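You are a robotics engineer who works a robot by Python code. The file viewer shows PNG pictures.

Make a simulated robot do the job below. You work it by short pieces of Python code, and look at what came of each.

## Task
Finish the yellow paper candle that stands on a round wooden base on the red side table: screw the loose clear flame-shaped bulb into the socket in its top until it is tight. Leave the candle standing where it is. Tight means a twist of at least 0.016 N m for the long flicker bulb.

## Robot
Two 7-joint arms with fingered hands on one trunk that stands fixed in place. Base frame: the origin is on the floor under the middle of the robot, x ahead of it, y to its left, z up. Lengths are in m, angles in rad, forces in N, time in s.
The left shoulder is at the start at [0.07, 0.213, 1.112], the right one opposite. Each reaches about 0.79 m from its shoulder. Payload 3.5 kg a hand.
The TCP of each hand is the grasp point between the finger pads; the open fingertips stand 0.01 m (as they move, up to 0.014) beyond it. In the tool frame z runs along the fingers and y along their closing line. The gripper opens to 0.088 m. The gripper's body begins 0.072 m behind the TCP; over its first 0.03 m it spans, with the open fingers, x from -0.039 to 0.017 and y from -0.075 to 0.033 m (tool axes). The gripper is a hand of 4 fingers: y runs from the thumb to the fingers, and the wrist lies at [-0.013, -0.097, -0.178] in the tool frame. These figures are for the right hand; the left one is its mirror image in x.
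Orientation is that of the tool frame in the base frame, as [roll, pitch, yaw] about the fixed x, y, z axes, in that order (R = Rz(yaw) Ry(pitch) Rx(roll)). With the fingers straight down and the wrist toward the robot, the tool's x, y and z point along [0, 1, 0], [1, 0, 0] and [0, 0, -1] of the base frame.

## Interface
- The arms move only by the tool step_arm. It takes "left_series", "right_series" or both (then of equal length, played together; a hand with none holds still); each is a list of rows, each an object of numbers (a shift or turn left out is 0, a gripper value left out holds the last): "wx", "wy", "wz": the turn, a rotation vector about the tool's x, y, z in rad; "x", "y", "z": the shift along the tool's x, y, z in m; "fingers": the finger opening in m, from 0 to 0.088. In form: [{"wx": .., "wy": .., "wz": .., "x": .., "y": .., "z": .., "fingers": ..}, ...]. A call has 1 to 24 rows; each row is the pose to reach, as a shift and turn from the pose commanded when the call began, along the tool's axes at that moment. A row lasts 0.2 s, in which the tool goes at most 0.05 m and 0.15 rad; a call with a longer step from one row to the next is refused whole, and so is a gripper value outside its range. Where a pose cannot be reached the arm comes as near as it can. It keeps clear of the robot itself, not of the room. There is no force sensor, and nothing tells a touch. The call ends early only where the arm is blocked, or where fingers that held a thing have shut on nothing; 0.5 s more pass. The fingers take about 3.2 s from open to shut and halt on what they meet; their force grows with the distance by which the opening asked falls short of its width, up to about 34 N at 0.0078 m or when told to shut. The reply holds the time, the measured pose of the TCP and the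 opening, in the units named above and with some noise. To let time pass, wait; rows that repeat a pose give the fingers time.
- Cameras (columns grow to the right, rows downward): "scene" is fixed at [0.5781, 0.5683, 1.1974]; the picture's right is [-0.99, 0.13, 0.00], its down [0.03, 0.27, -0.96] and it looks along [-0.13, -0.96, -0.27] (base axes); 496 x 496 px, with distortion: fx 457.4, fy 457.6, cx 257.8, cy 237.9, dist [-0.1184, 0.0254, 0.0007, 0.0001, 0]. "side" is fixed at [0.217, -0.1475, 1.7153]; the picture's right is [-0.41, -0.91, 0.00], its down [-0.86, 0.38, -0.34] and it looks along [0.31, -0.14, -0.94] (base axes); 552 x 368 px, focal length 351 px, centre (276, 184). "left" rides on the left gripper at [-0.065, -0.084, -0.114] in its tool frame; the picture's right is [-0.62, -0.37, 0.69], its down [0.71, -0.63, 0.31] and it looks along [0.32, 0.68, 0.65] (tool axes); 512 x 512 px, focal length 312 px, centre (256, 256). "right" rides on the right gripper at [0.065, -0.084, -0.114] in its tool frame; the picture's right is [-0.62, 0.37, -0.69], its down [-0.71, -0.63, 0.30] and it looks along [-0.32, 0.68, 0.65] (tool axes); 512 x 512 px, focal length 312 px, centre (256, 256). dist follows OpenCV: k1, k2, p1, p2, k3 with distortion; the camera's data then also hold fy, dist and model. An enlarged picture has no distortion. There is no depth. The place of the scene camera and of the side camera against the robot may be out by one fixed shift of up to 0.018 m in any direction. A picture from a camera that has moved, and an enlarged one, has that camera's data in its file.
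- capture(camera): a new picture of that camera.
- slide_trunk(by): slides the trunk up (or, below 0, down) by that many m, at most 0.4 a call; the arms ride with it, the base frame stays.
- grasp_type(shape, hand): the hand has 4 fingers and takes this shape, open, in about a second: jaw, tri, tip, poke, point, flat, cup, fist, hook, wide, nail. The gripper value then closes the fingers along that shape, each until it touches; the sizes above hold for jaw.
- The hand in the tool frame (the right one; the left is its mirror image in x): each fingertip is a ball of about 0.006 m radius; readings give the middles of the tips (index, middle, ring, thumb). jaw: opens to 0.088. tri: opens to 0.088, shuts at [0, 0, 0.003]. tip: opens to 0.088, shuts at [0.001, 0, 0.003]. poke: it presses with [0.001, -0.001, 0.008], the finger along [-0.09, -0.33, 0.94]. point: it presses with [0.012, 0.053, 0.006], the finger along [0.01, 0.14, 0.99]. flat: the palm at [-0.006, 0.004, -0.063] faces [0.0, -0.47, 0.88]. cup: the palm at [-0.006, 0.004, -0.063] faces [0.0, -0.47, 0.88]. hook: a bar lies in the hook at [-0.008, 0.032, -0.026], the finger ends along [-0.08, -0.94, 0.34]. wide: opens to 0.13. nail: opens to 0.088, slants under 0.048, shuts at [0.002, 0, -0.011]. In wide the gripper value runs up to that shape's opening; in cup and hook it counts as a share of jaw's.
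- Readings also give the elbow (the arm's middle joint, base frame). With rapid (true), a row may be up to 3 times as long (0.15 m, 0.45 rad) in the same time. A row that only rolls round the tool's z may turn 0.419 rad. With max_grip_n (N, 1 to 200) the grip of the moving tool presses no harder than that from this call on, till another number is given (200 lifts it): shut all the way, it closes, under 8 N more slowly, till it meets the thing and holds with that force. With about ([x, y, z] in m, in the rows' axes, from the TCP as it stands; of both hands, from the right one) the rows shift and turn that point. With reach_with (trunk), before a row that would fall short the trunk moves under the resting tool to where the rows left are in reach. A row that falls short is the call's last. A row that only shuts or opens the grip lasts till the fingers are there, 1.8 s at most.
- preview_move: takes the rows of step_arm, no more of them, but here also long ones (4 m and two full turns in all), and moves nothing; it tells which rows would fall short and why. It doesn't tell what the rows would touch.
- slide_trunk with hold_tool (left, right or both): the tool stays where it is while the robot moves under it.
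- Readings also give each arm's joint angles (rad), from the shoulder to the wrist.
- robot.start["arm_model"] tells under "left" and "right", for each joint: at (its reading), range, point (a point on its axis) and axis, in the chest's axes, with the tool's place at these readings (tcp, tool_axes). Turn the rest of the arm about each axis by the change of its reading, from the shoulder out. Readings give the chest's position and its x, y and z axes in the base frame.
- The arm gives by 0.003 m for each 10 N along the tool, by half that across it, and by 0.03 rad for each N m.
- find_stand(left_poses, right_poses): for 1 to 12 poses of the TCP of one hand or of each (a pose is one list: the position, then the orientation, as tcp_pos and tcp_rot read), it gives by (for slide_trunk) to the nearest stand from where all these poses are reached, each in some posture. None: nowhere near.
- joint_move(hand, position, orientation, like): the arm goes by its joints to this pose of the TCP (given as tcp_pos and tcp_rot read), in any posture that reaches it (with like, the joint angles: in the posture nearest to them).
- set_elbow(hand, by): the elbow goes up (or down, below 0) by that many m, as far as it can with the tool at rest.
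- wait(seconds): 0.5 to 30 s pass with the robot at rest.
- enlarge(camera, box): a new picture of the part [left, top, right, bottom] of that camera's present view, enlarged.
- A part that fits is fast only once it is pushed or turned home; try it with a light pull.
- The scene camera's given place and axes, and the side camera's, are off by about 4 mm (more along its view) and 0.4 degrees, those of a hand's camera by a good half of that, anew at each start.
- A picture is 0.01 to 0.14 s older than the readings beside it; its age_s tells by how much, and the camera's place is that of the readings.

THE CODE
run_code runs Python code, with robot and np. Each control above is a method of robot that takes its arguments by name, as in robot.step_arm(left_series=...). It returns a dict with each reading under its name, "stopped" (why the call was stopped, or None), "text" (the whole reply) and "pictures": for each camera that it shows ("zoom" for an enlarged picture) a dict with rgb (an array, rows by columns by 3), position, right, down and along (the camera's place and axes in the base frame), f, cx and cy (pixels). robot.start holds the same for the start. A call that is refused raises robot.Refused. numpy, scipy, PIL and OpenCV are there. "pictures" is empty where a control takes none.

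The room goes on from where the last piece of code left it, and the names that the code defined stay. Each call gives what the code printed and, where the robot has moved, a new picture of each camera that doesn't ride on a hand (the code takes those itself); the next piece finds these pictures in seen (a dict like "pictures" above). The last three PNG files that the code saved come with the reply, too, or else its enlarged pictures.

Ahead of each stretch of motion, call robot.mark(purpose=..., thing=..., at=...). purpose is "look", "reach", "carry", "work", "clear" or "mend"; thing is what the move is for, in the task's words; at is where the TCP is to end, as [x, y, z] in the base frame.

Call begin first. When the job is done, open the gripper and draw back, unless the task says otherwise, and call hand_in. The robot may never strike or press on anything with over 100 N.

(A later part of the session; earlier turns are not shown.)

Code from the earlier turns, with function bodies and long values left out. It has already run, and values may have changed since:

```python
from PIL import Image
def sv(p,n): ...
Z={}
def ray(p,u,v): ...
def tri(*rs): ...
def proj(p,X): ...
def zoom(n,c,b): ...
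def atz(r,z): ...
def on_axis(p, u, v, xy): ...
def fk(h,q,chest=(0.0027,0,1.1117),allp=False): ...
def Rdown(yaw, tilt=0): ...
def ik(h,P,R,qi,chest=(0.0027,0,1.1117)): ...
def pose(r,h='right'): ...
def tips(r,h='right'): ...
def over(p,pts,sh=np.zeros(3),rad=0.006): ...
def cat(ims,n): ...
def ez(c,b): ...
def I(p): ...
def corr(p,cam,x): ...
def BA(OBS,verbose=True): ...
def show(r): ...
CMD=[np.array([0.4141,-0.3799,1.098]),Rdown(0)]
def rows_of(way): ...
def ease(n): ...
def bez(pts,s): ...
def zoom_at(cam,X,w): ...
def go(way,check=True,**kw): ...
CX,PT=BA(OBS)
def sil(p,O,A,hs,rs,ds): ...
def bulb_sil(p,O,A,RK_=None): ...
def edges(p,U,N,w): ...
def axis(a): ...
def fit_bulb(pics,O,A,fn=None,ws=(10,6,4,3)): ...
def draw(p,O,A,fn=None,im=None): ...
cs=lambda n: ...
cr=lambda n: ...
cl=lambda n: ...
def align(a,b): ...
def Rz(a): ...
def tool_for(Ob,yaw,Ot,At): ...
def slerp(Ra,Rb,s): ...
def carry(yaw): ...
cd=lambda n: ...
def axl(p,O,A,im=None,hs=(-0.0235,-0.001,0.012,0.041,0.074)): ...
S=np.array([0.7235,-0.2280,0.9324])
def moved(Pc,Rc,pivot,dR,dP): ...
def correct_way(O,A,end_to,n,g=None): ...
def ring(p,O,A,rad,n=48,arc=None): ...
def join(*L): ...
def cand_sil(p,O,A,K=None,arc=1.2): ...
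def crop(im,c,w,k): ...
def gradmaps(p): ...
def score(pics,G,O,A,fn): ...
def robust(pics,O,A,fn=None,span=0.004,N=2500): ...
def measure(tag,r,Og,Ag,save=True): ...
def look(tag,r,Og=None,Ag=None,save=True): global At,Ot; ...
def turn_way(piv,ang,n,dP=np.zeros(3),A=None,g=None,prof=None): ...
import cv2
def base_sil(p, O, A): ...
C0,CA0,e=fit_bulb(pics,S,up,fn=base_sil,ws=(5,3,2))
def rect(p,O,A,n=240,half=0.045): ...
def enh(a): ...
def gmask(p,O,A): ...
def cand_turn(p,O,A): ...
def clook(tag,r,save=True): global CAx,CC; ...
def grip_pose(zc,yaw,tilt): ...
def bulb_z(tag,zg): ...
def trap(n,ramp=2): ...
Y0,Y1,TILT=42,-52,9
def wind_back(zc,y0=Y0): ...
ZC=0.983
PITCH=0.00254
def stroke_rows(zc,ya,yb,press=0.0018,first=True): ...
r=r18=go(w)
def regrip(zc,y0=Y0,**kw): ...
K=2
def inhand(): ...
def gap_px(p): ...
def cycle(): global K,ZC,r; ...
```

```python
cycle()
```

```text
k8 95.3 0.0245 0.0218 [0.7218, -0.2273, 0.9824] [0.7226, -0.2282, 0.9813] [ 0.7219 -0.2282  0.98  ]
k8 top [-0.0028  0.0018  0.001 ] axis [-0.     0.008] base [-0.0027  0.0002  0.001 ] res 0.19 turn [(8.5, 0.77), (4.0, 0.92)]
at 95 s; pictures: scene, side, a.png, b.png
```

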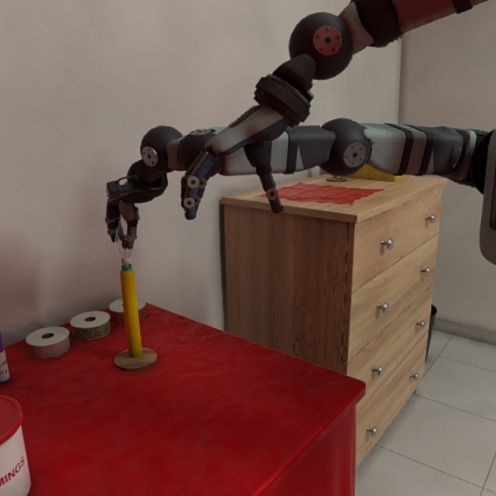

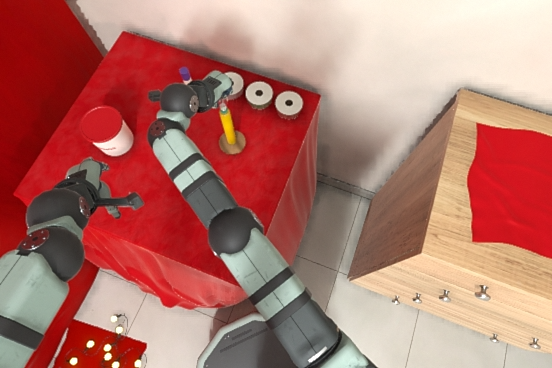

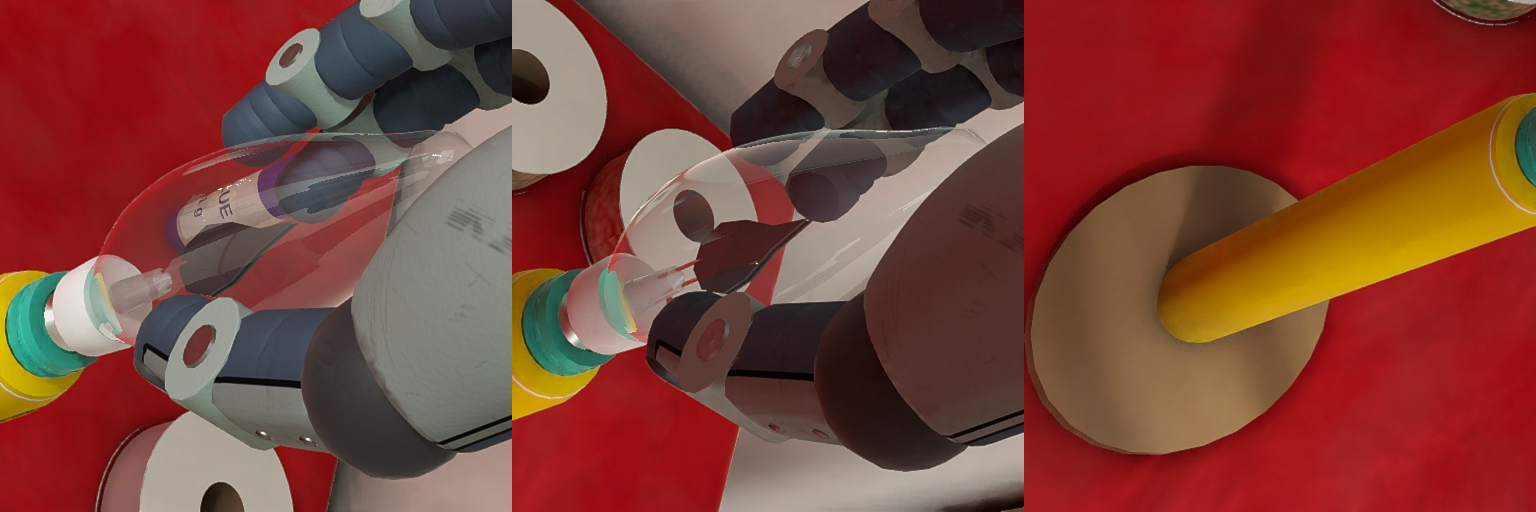

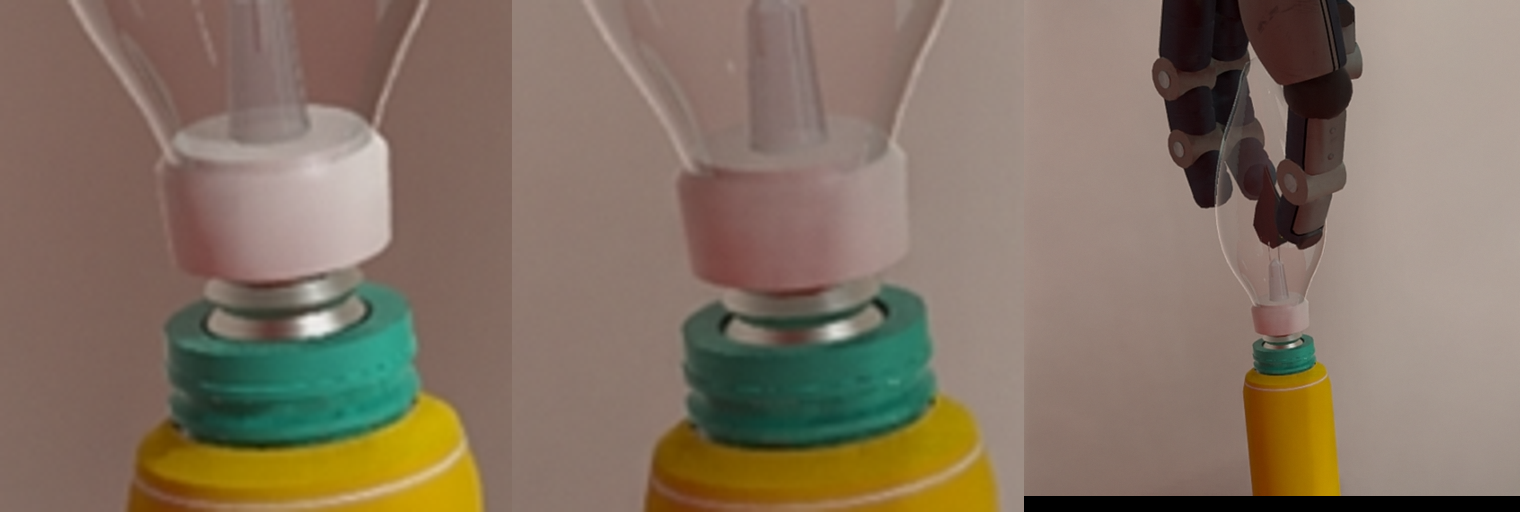

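```python
cycle()
```

```text
k9 104.6 0.0257 0.0257 [0.7206, -0.2277, 0.9827] [0.7215, -0.2279, 0.981] [ 0.7219 -0.2282  0.9793]
k9 top [-0.0035  0.0004  0.0003] axis [-0.002  0.011] base [-0.0032 -0.0016  0.0004] res 0.34 turn [(7.5, 0.79), (4.0, 0.91)]
at 105 s; pictures: scene, side, a.png, b.png
```

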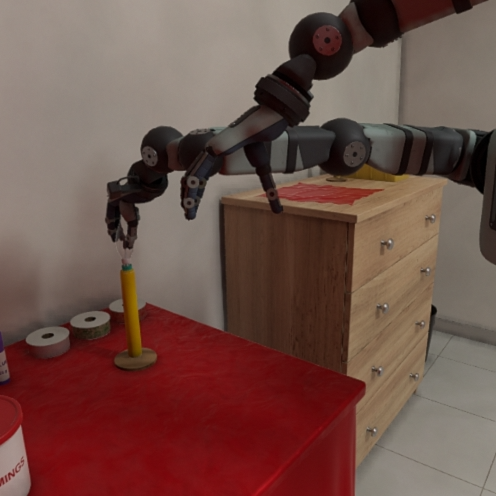

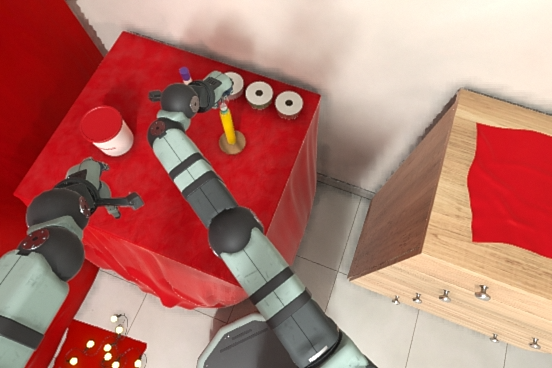

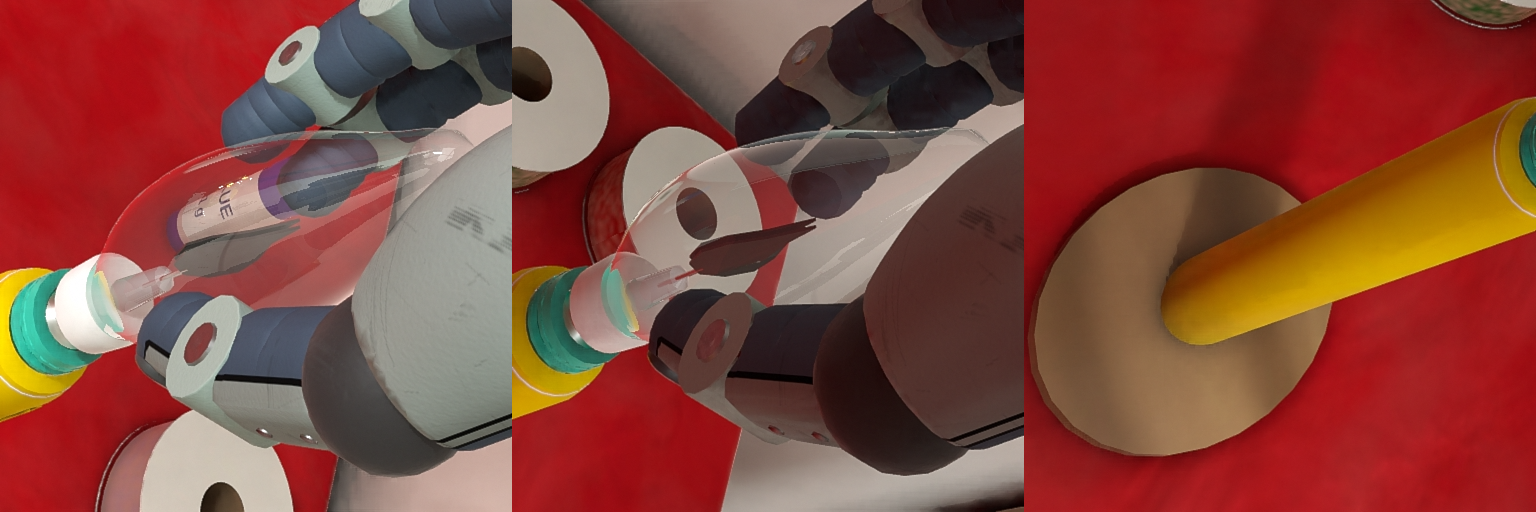

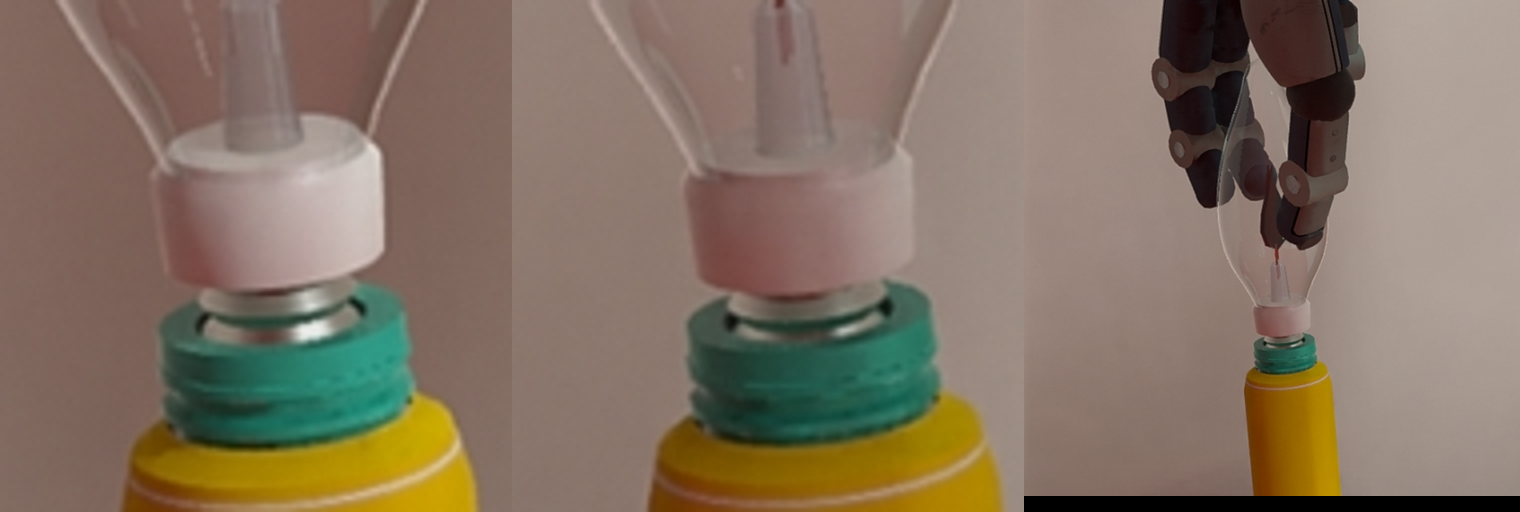

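```python
cycle()
```

```text
k10 114.0 0.0249 0.0249 [0.7212, -0.228, 0.9799] [0.7222, -0.2266, 0.9812] [ 0.7219 -0.2282  0.9787]
k10 top [-0.0029  0.002   0.0013] axis [0.004 0.011] base [-0.0036 -0.      0.0013] res 0.20 turn [(7.5, 0.8), (4.0, 0.91)]
at 114 s; pictures: scene, side, a.png, b.png
```

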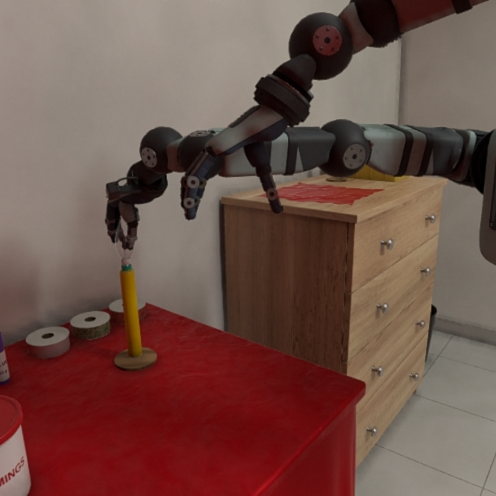

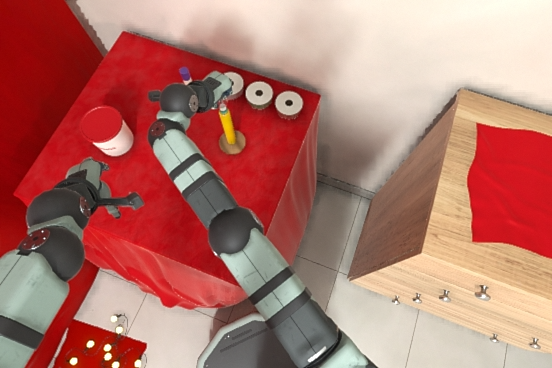

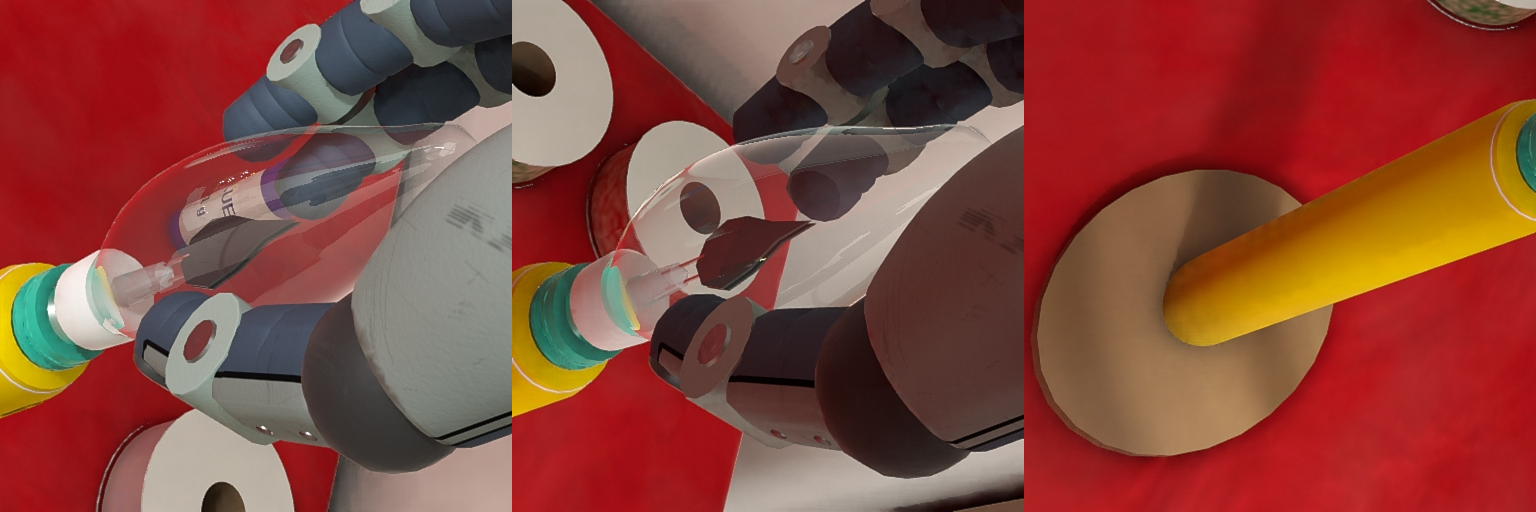

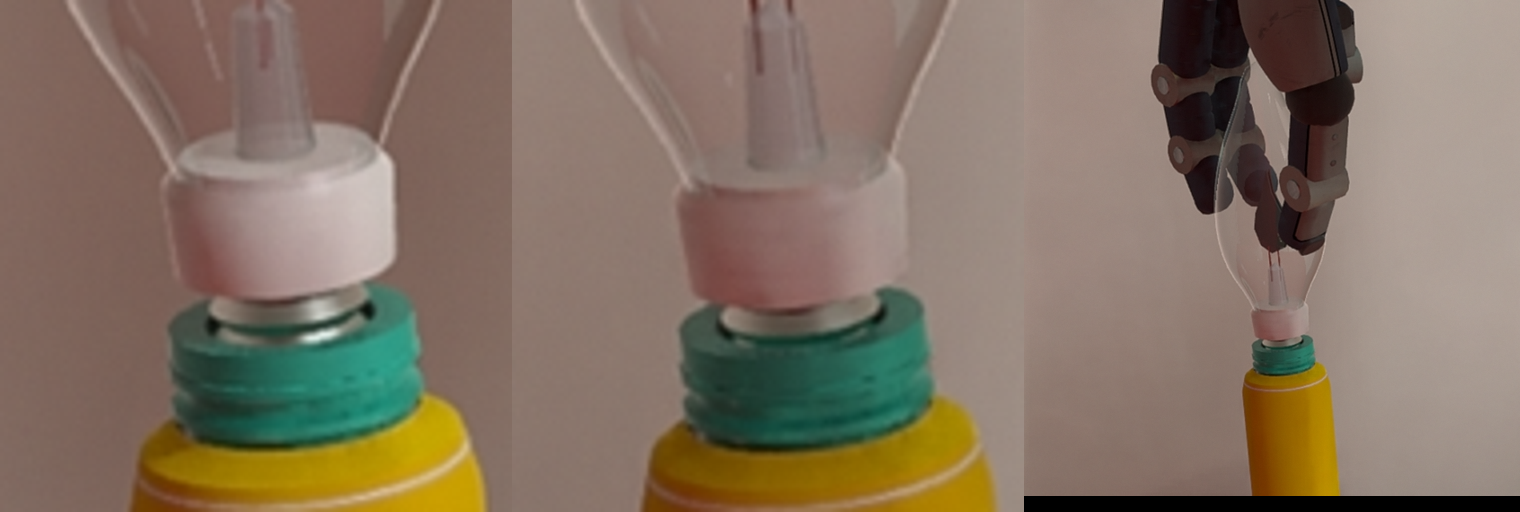

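```python
cycle()
```

```text
k11 123.5 0.0236 0.0245 [0.7204, -0.2267, 0.9812] [0.7217, -0.2267, 0.98] [ 0.7219 -0.2282  0.978 ]
k11 top [-0.0039  0.0014  0.001 ] axis [-0.003  0.011] base [-0.0034 -0.0007  0.001 ] res 0.32 turn [(7.0, 0.8), (3.0, 0.91)]
at 124 s; pictures: scene, side, a.png, b.png
```

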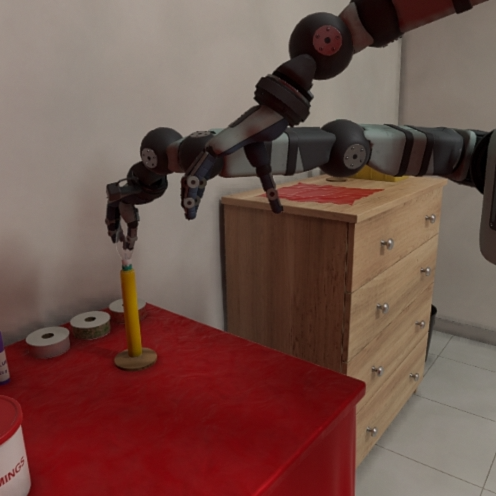

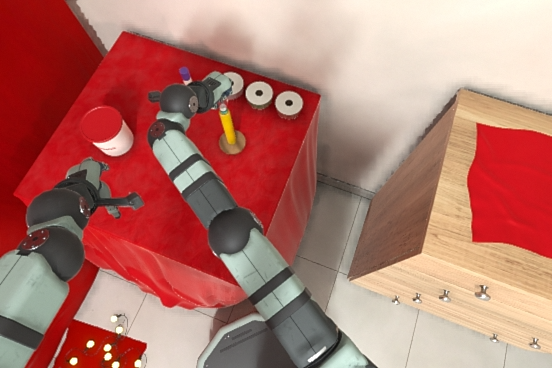

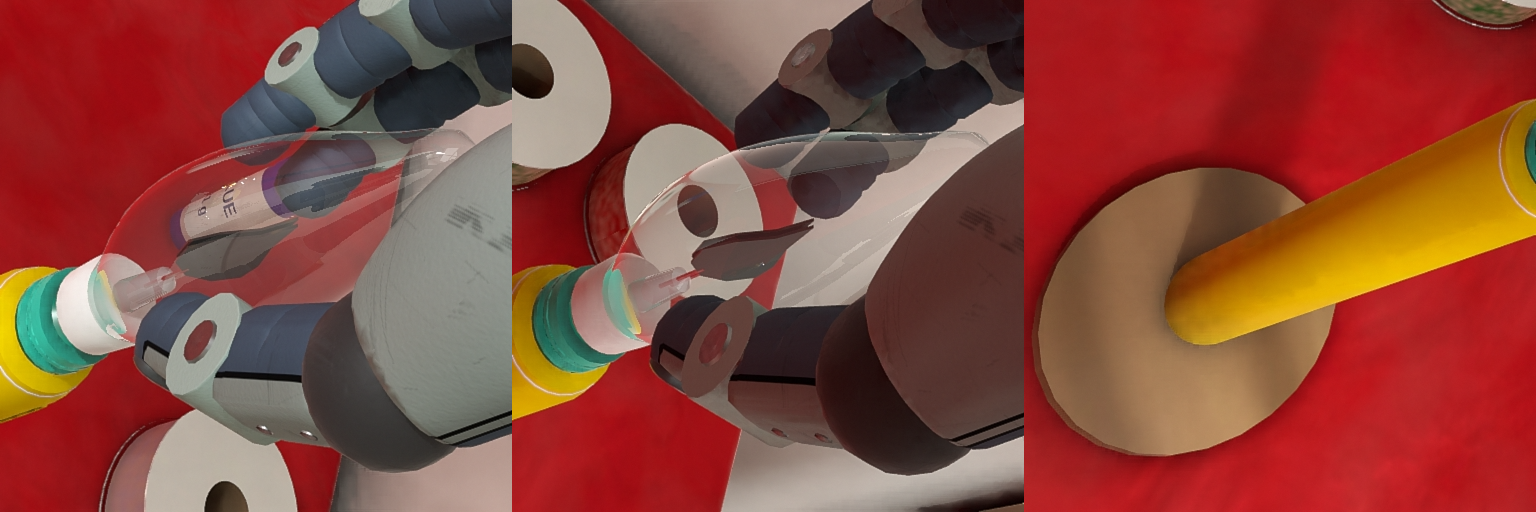

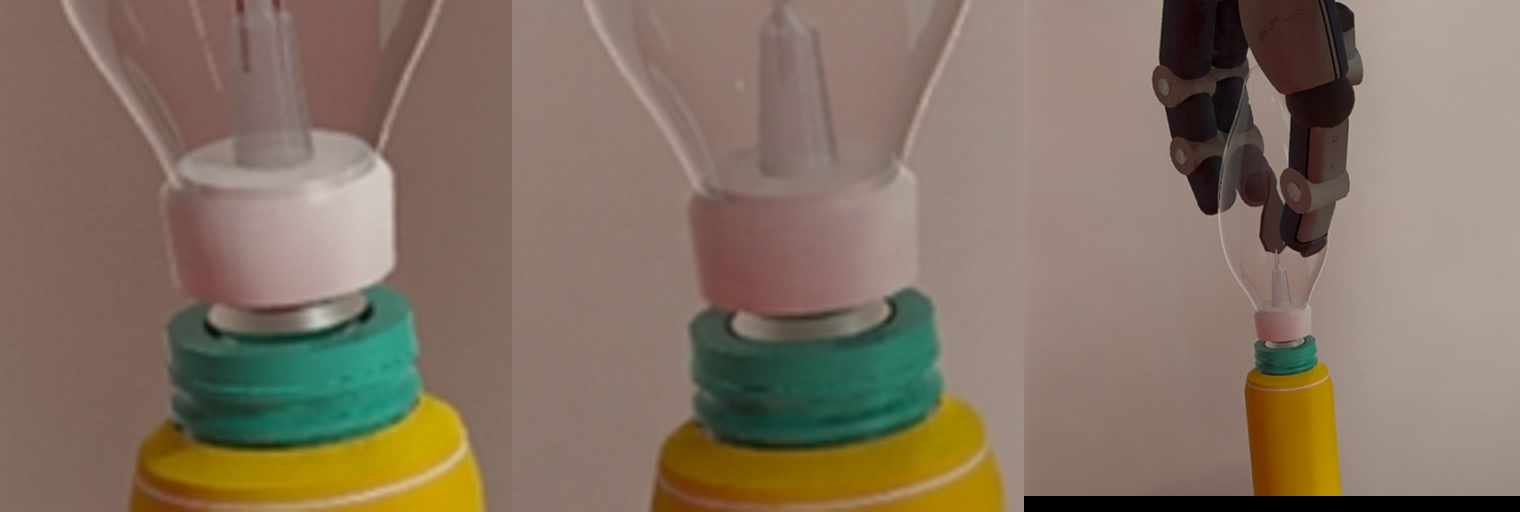

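```python
CB=C0+[-0.0034,-0.0005,0]
def base_now(): return gmask(corr(ez('scene',[92,310,174,392]),'scene',CX),CB,CA0)
def rel_turn(a,b):
    angs=np.arange(-40,10.1,1);sc=[]
    for t in angs:
        M=cv2.getRotationMatrix2D((119.5,119.5),float(t),1);g2=cv2.warpAffine(a[0],M,(240,240));m=(cv2.warpAffine(a[1],M,(240,240))>0.99)&(b[1]>0);sc.append(np.corrcoef(b[0][m],g2[m])[0,1])
    return float(angs[int(np.argmax(sc))])
def cycle2():
    global ZC,K,r,YAW
    K+=1;ZC-=PITCH*(Y0-Y1)/360;t='k%d'%K
    ra=regrip(ZC);ims=[inhand()];Z[t+'s0']=ez('scene',[84,208,166,290]);b0=base_now();ys=np.linspace(Y0,Y1,4)
    for i in range(3):
        w=[grip_pose(ZC-0.0015,ys[0],TILT)+(None,)] if i==0 else []
        for s in trap(5,1):
            y=ys[i]+(ys[i+1]-ys[i])*s;w.append(grip_pose(ZC-0.0018-PITCH*(Y0-y)/360,y,TILT)+(None,))
        robot.mark(purpose='work',thing='flame-shaped bulb',at=w[-1][0].round(4).tolist())
        r=go(w);YAW=ys[i+1];ims.append(inhand());d=rel_turn(b0,base_now());print(t,i,r['time_s'],'candle turn',d,r['right_grip_width'],r['right_tcp_pos'],CMD[0].round(4))
        if d<=-5:break
    Z[t+'ims']=ims;clook(t,r,False)
    cat([I(p).crop((0,100,400,420)) for p in ims],'a.png')
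    c=proj(cs(t+'s'),S+[0,0,0.006]);cat([crop(I(Z[t+'s0']),c,64,4),crop(I(Z[t+'s']),c,64,4),I(Z[t+'R'])],'b.png')
cycle2()
```

```text
k12 0 131.3 candle turn 0.0 0.0245 [0.7198, -0.2279, 0.979] [ 0.7214 -0.2273  0.9778]
k12 1 132.6 candle turn 0.0 0.0239 [0.7207, -0.2265, 0.9797] [ 0.7218 -0.2277  0.9776]
k12 2 134.0 candle turn 1.0 0.0239 [0.7216, -0.2275, 0.9785] [ 0.7219 -0.2282  0.9774]
k12 top [-0.0045  0.0006  0.0009] axis [-0.001  0.008] base [-0.0043 -0.0009  0.0009] res 0.46 turn [(7.0, 0.79), (2.5, 0.92)]
at 134 s; pictures: scene, side, a.png, b.png
```

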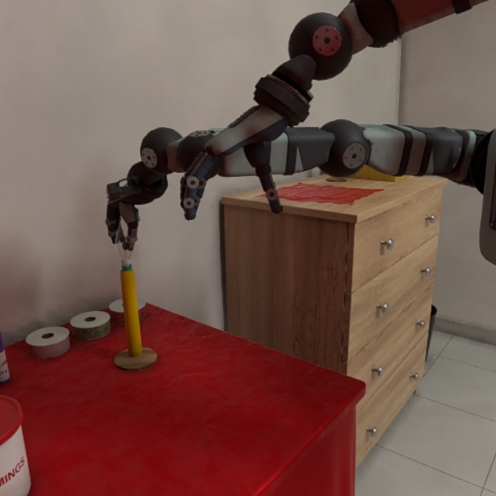

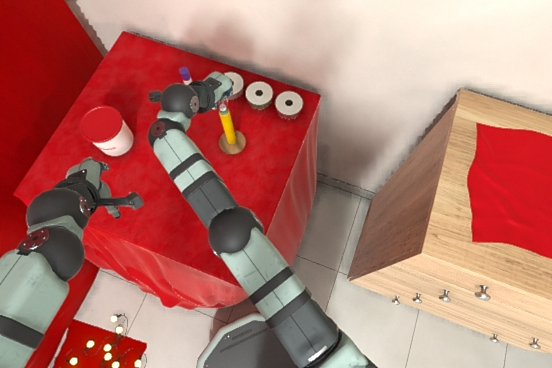

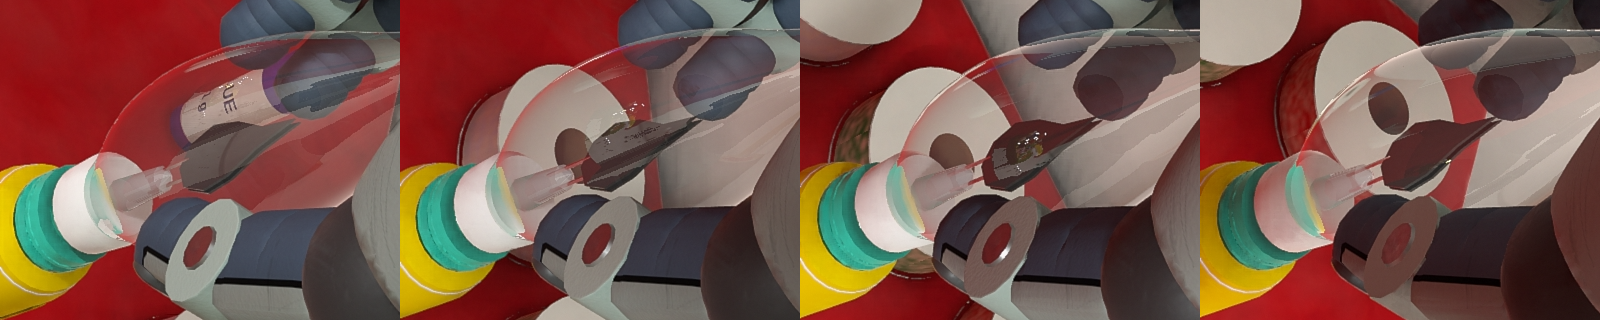

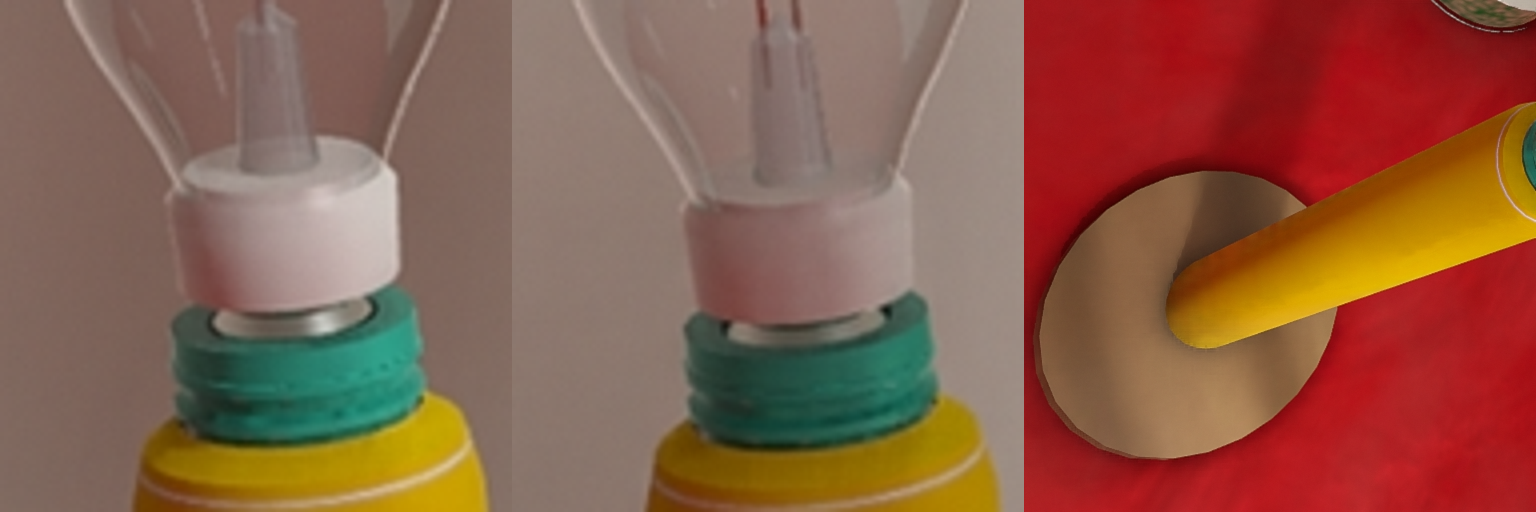

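```python
AX=np.array([0.7200,-0.2284,0.]);cycle2()
```

```text
k13 0 141.6 candle turn 0.0 0.022 [0.7187, -0.2271, 0.9795] [ 0.721  -0.2276  0.9771]
k13 1 143.0 candle turn 0.0 0.022 [0.7212, -0.2281, 0.9789] [ 0.7214 -0.228   0.9769]
k13 2 144.4 candle turn 0.0 0.023 [0.7217, -0.2285, 0.9784] [ 0.7215 -0.2285  0.9767]
k13 top [-0.0037  0.0001  0.0008] axis [-0.001  0.009] base [-0.0036 -0.0015  0.0008] res 0.18 turn [(5.5, 0.81), (3.0, 0.91)]
at 144 s; pictures: scene, side, a.png, b.png
```

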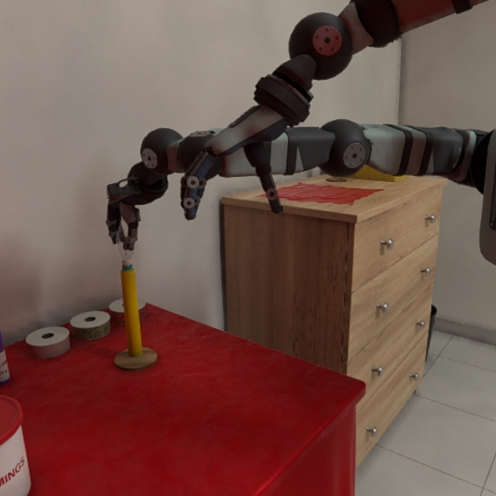

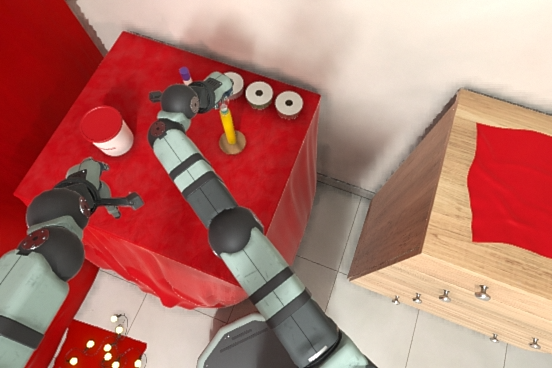

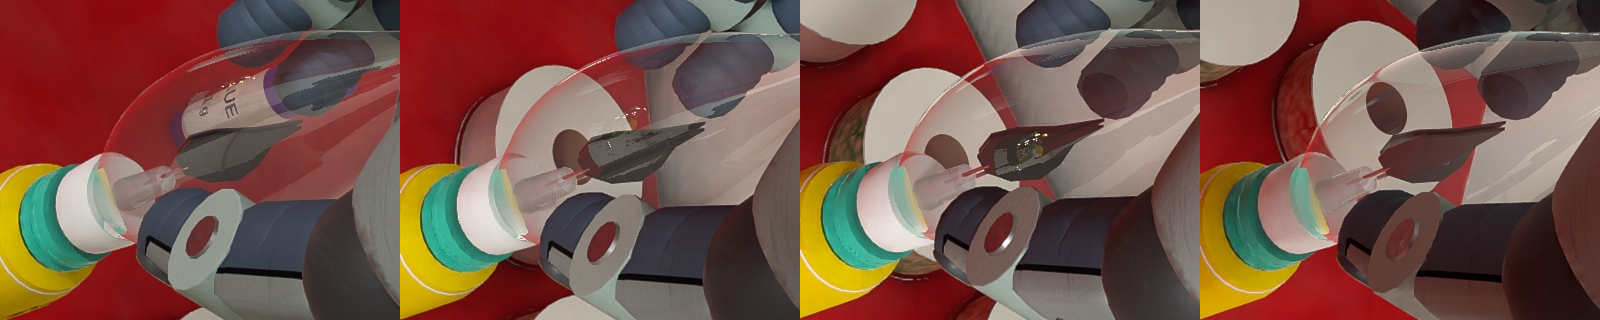

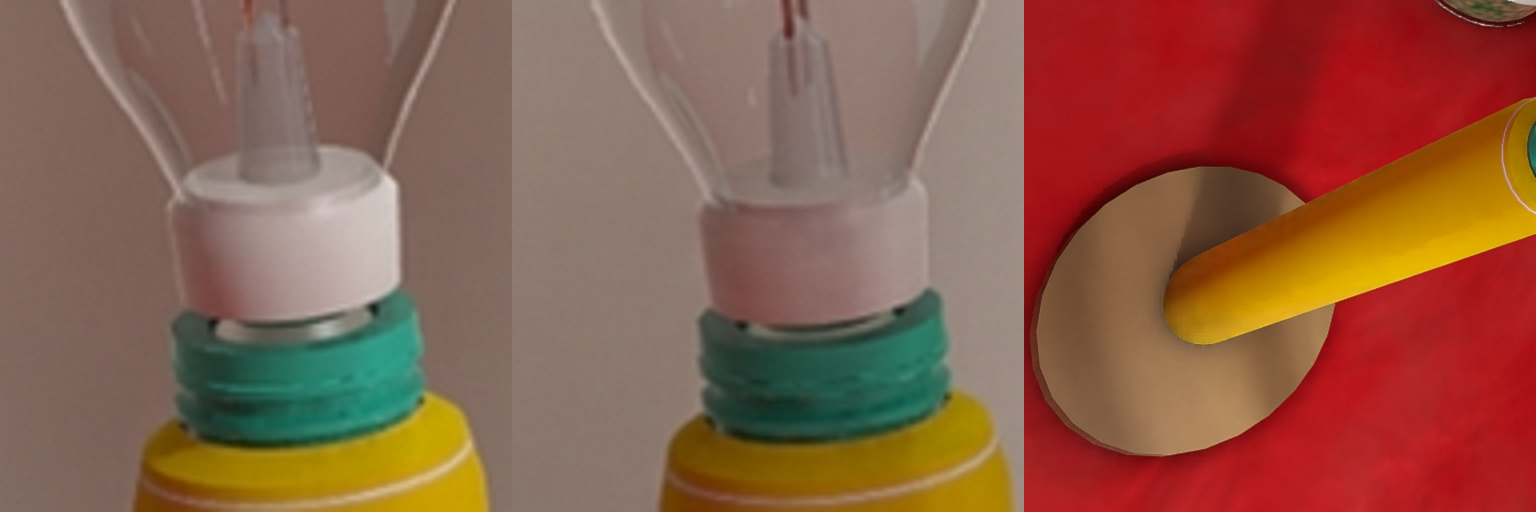

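```python
cycle2()
```

```text
k14 0 152.2 candle turn 0.0 0.0234 [0.7195, -0.2268, 0.9792] [ 0.721  -0.2276  0.9765]
k14 1 153.7 candle turn 0.0 0.0234 [0.7206, -0.2278, 0.9783] [ 0.7214 -0.228   0.9762]
k14 2 155.2 candle turn 0.0 0.0234 [0.7218, -0.2272, 0.9786] [ 0.7215 -0.2285  0.976 ]
k14 top [-0.0046 -0.0006  0.0003] axis [-0.006  0.013] base [-0.0034 -0.003   0.0003] res 0.23 turn [(5.5, 0.8), (1.5, 0.92)]
at 155 s; pictures: scene, side, a.png, b.png
```

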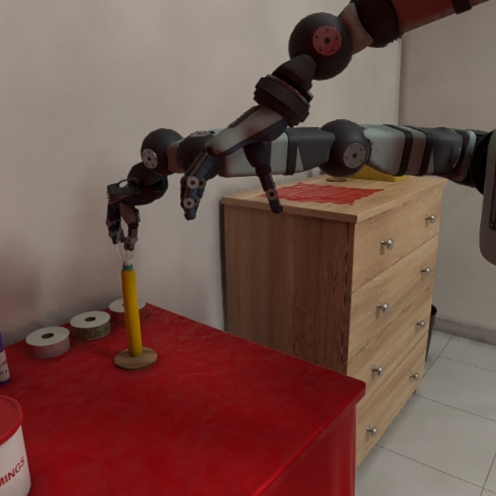

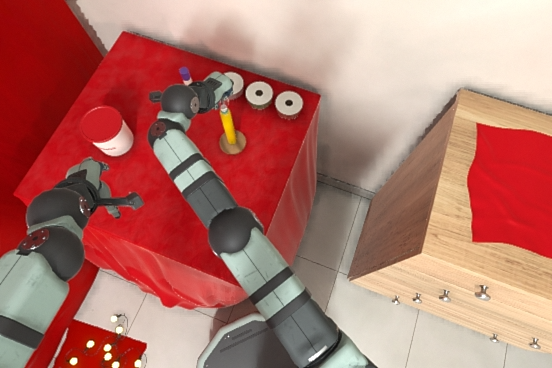

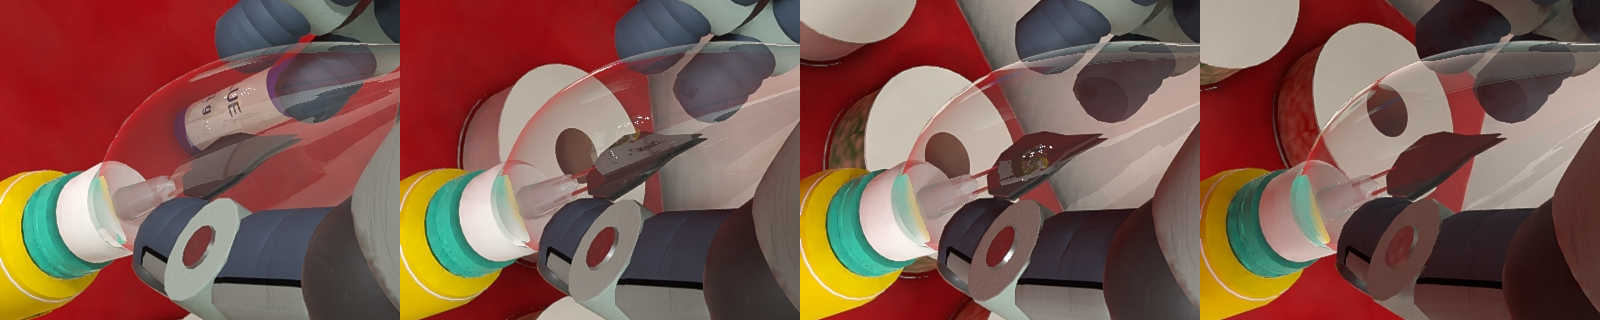

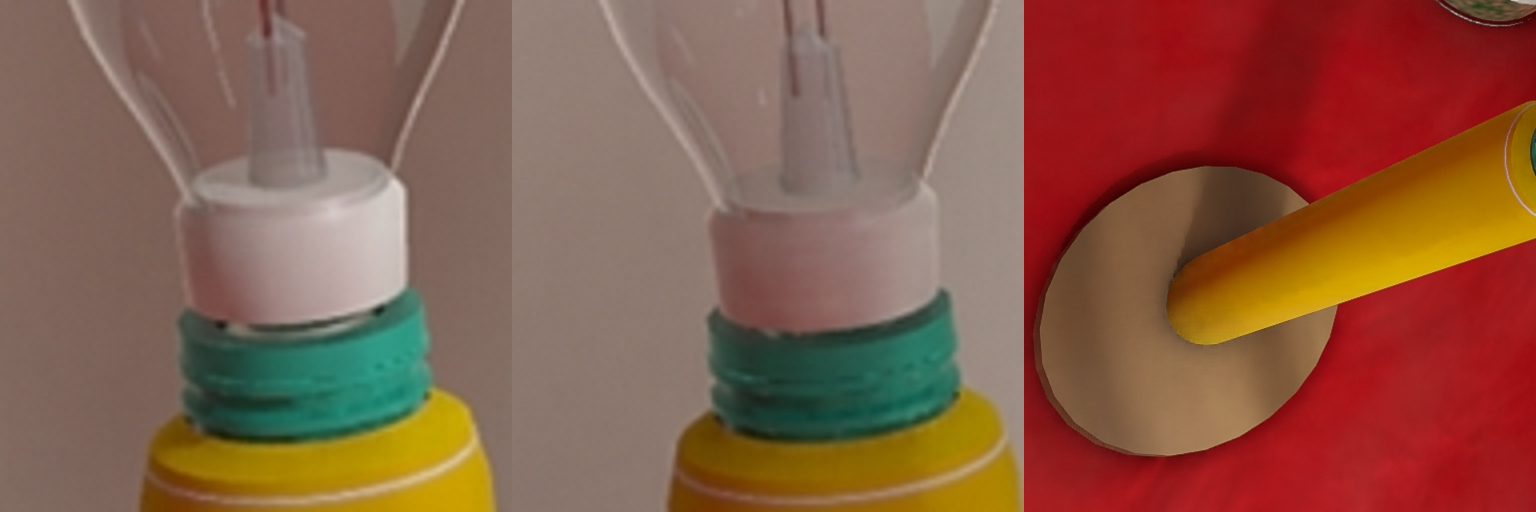

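```python
AX=np.array([0.7204,-0.2291,0.]);cycle2()
```

```text
k15 0 162.6 candle turn 0.0 0.0253 [0.719, -0.2276, 0.9772] [ 0.7214 -0.2283  0.9758]
k15 1 164.1 candle turn 0.0 0.025 [0.719, -0.2272, 0.9772] [ 0.7218 -0.2287  0.9756]
k15 2 165.4 candle turn 0.0 0.0227 [0.722, -0.2271, 0.9769] [ 0.7219 -0.2292  0.9754]
k15 top [-0.0044  0.0008  0.0009] axis [0.003 0.016] base [-0.0051 -0.0023  0.0009] res 0.52 turn [(4.0, 0.81), (1.0, 0.92)]
at 165 s; pictures: scene, side, a.png, b.png
```

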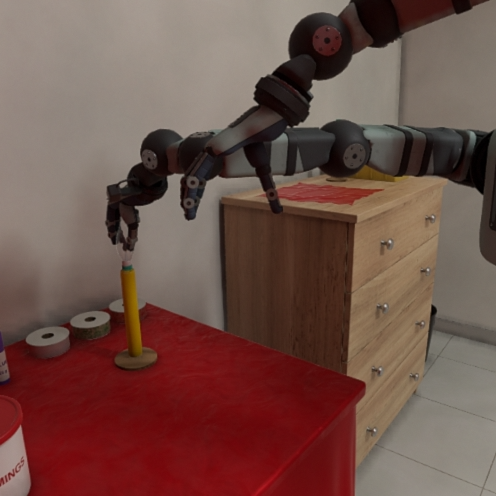

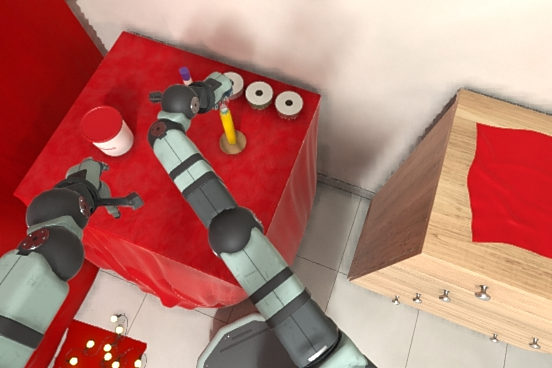

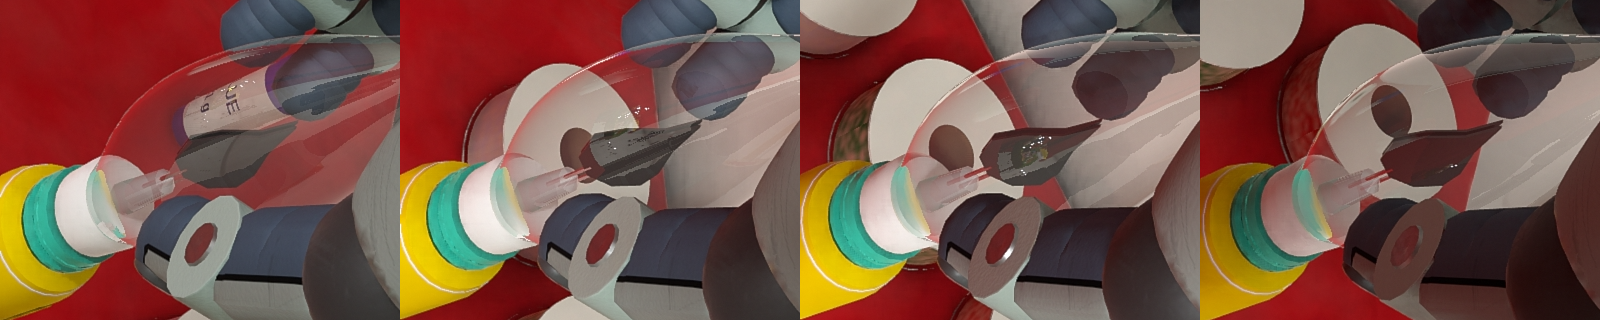

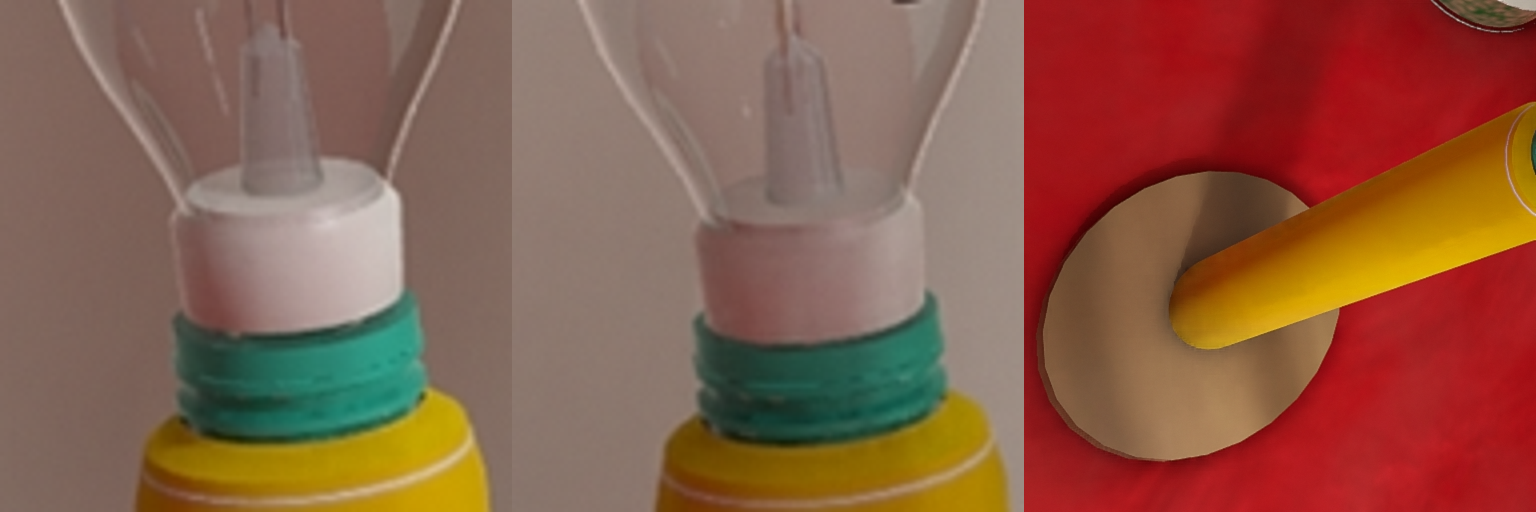

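```python
def part(ya,yb,press=0.0018,first=False):
    w=[grip_pose(ZC-press*0.85,ya,TILT)+(None,)] if first else []
    n=int(np.ceil(np.radians(ya-yb)/0.146))+1
    for s in trap(n,1):
        y=ya+(yb-ya)*s;w.append(grip_pose(ZC-press-PITCH*(Y0-y)/360,y,TILT)+(None,))
    robot.mark(purpose='work',thing='flame-shaped bulb',at=w[-1][0].round(4).tolist())
    return go(w)
K+=1;ZC-=PITCH*(Y0-Y1)/360;t='k%d'%K
ra=regrip(ZC);ims=[inhand()];sims=[ez('scene',[84,208,166,290])];b0=base_now();ys=[42,19,-4,-27]
for i in range(3):
    r=part(ys[i],ys[i+1],first=(i==0));YAW=ys[i+1];ims.append(inhand());sims.append(ez('scene',[84,208,166,290]));d=rel_turn(b0,base_now())
    print(t,i,r['time_s'],'candle turn',d,r['right_grip_width'],r['right_tcp_pos'],CMD[0].round(4))
    if d<=-4:break
clook(t,r,False)
cat([I(p).crop((0,100,400,420)) for p in ims],'a.png')
cat([I(p).crop((190,150,330,400)).resize((392,700),Image.BICUBIC) for p in sims],'b.png');cat([I(Z[t+'R']),I(Z[t+'B'])],'c.png')
```

```text
k16 0 172.7 candle turn -1.0 0.0232 [0.7185, -0.2266, 0.9771] [ 0.7213 -0.2282  0.9752]
k16 1 173.9 candle turn -1.0 0.0232 [0.7184, -0.2266, 0.9771] [ 0.7216 -0.2284  0.975 ]
k16 2 175.0 candle turn -5.0 0.0232 [0.72, -0.2279, 0.9771] [ 0.7218 -0.2288  0.9749]
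k16 top [-0.0052 -0.0018 -0.0003] axis [0.004 0.014] base [-0.006  -0.0044 -0.0003] res 0.17 turn [(-1.5, 0.8), (-6.0, 0.91)]
at 175 s; pictures: scene, side, a.png, b.png, c.png
```

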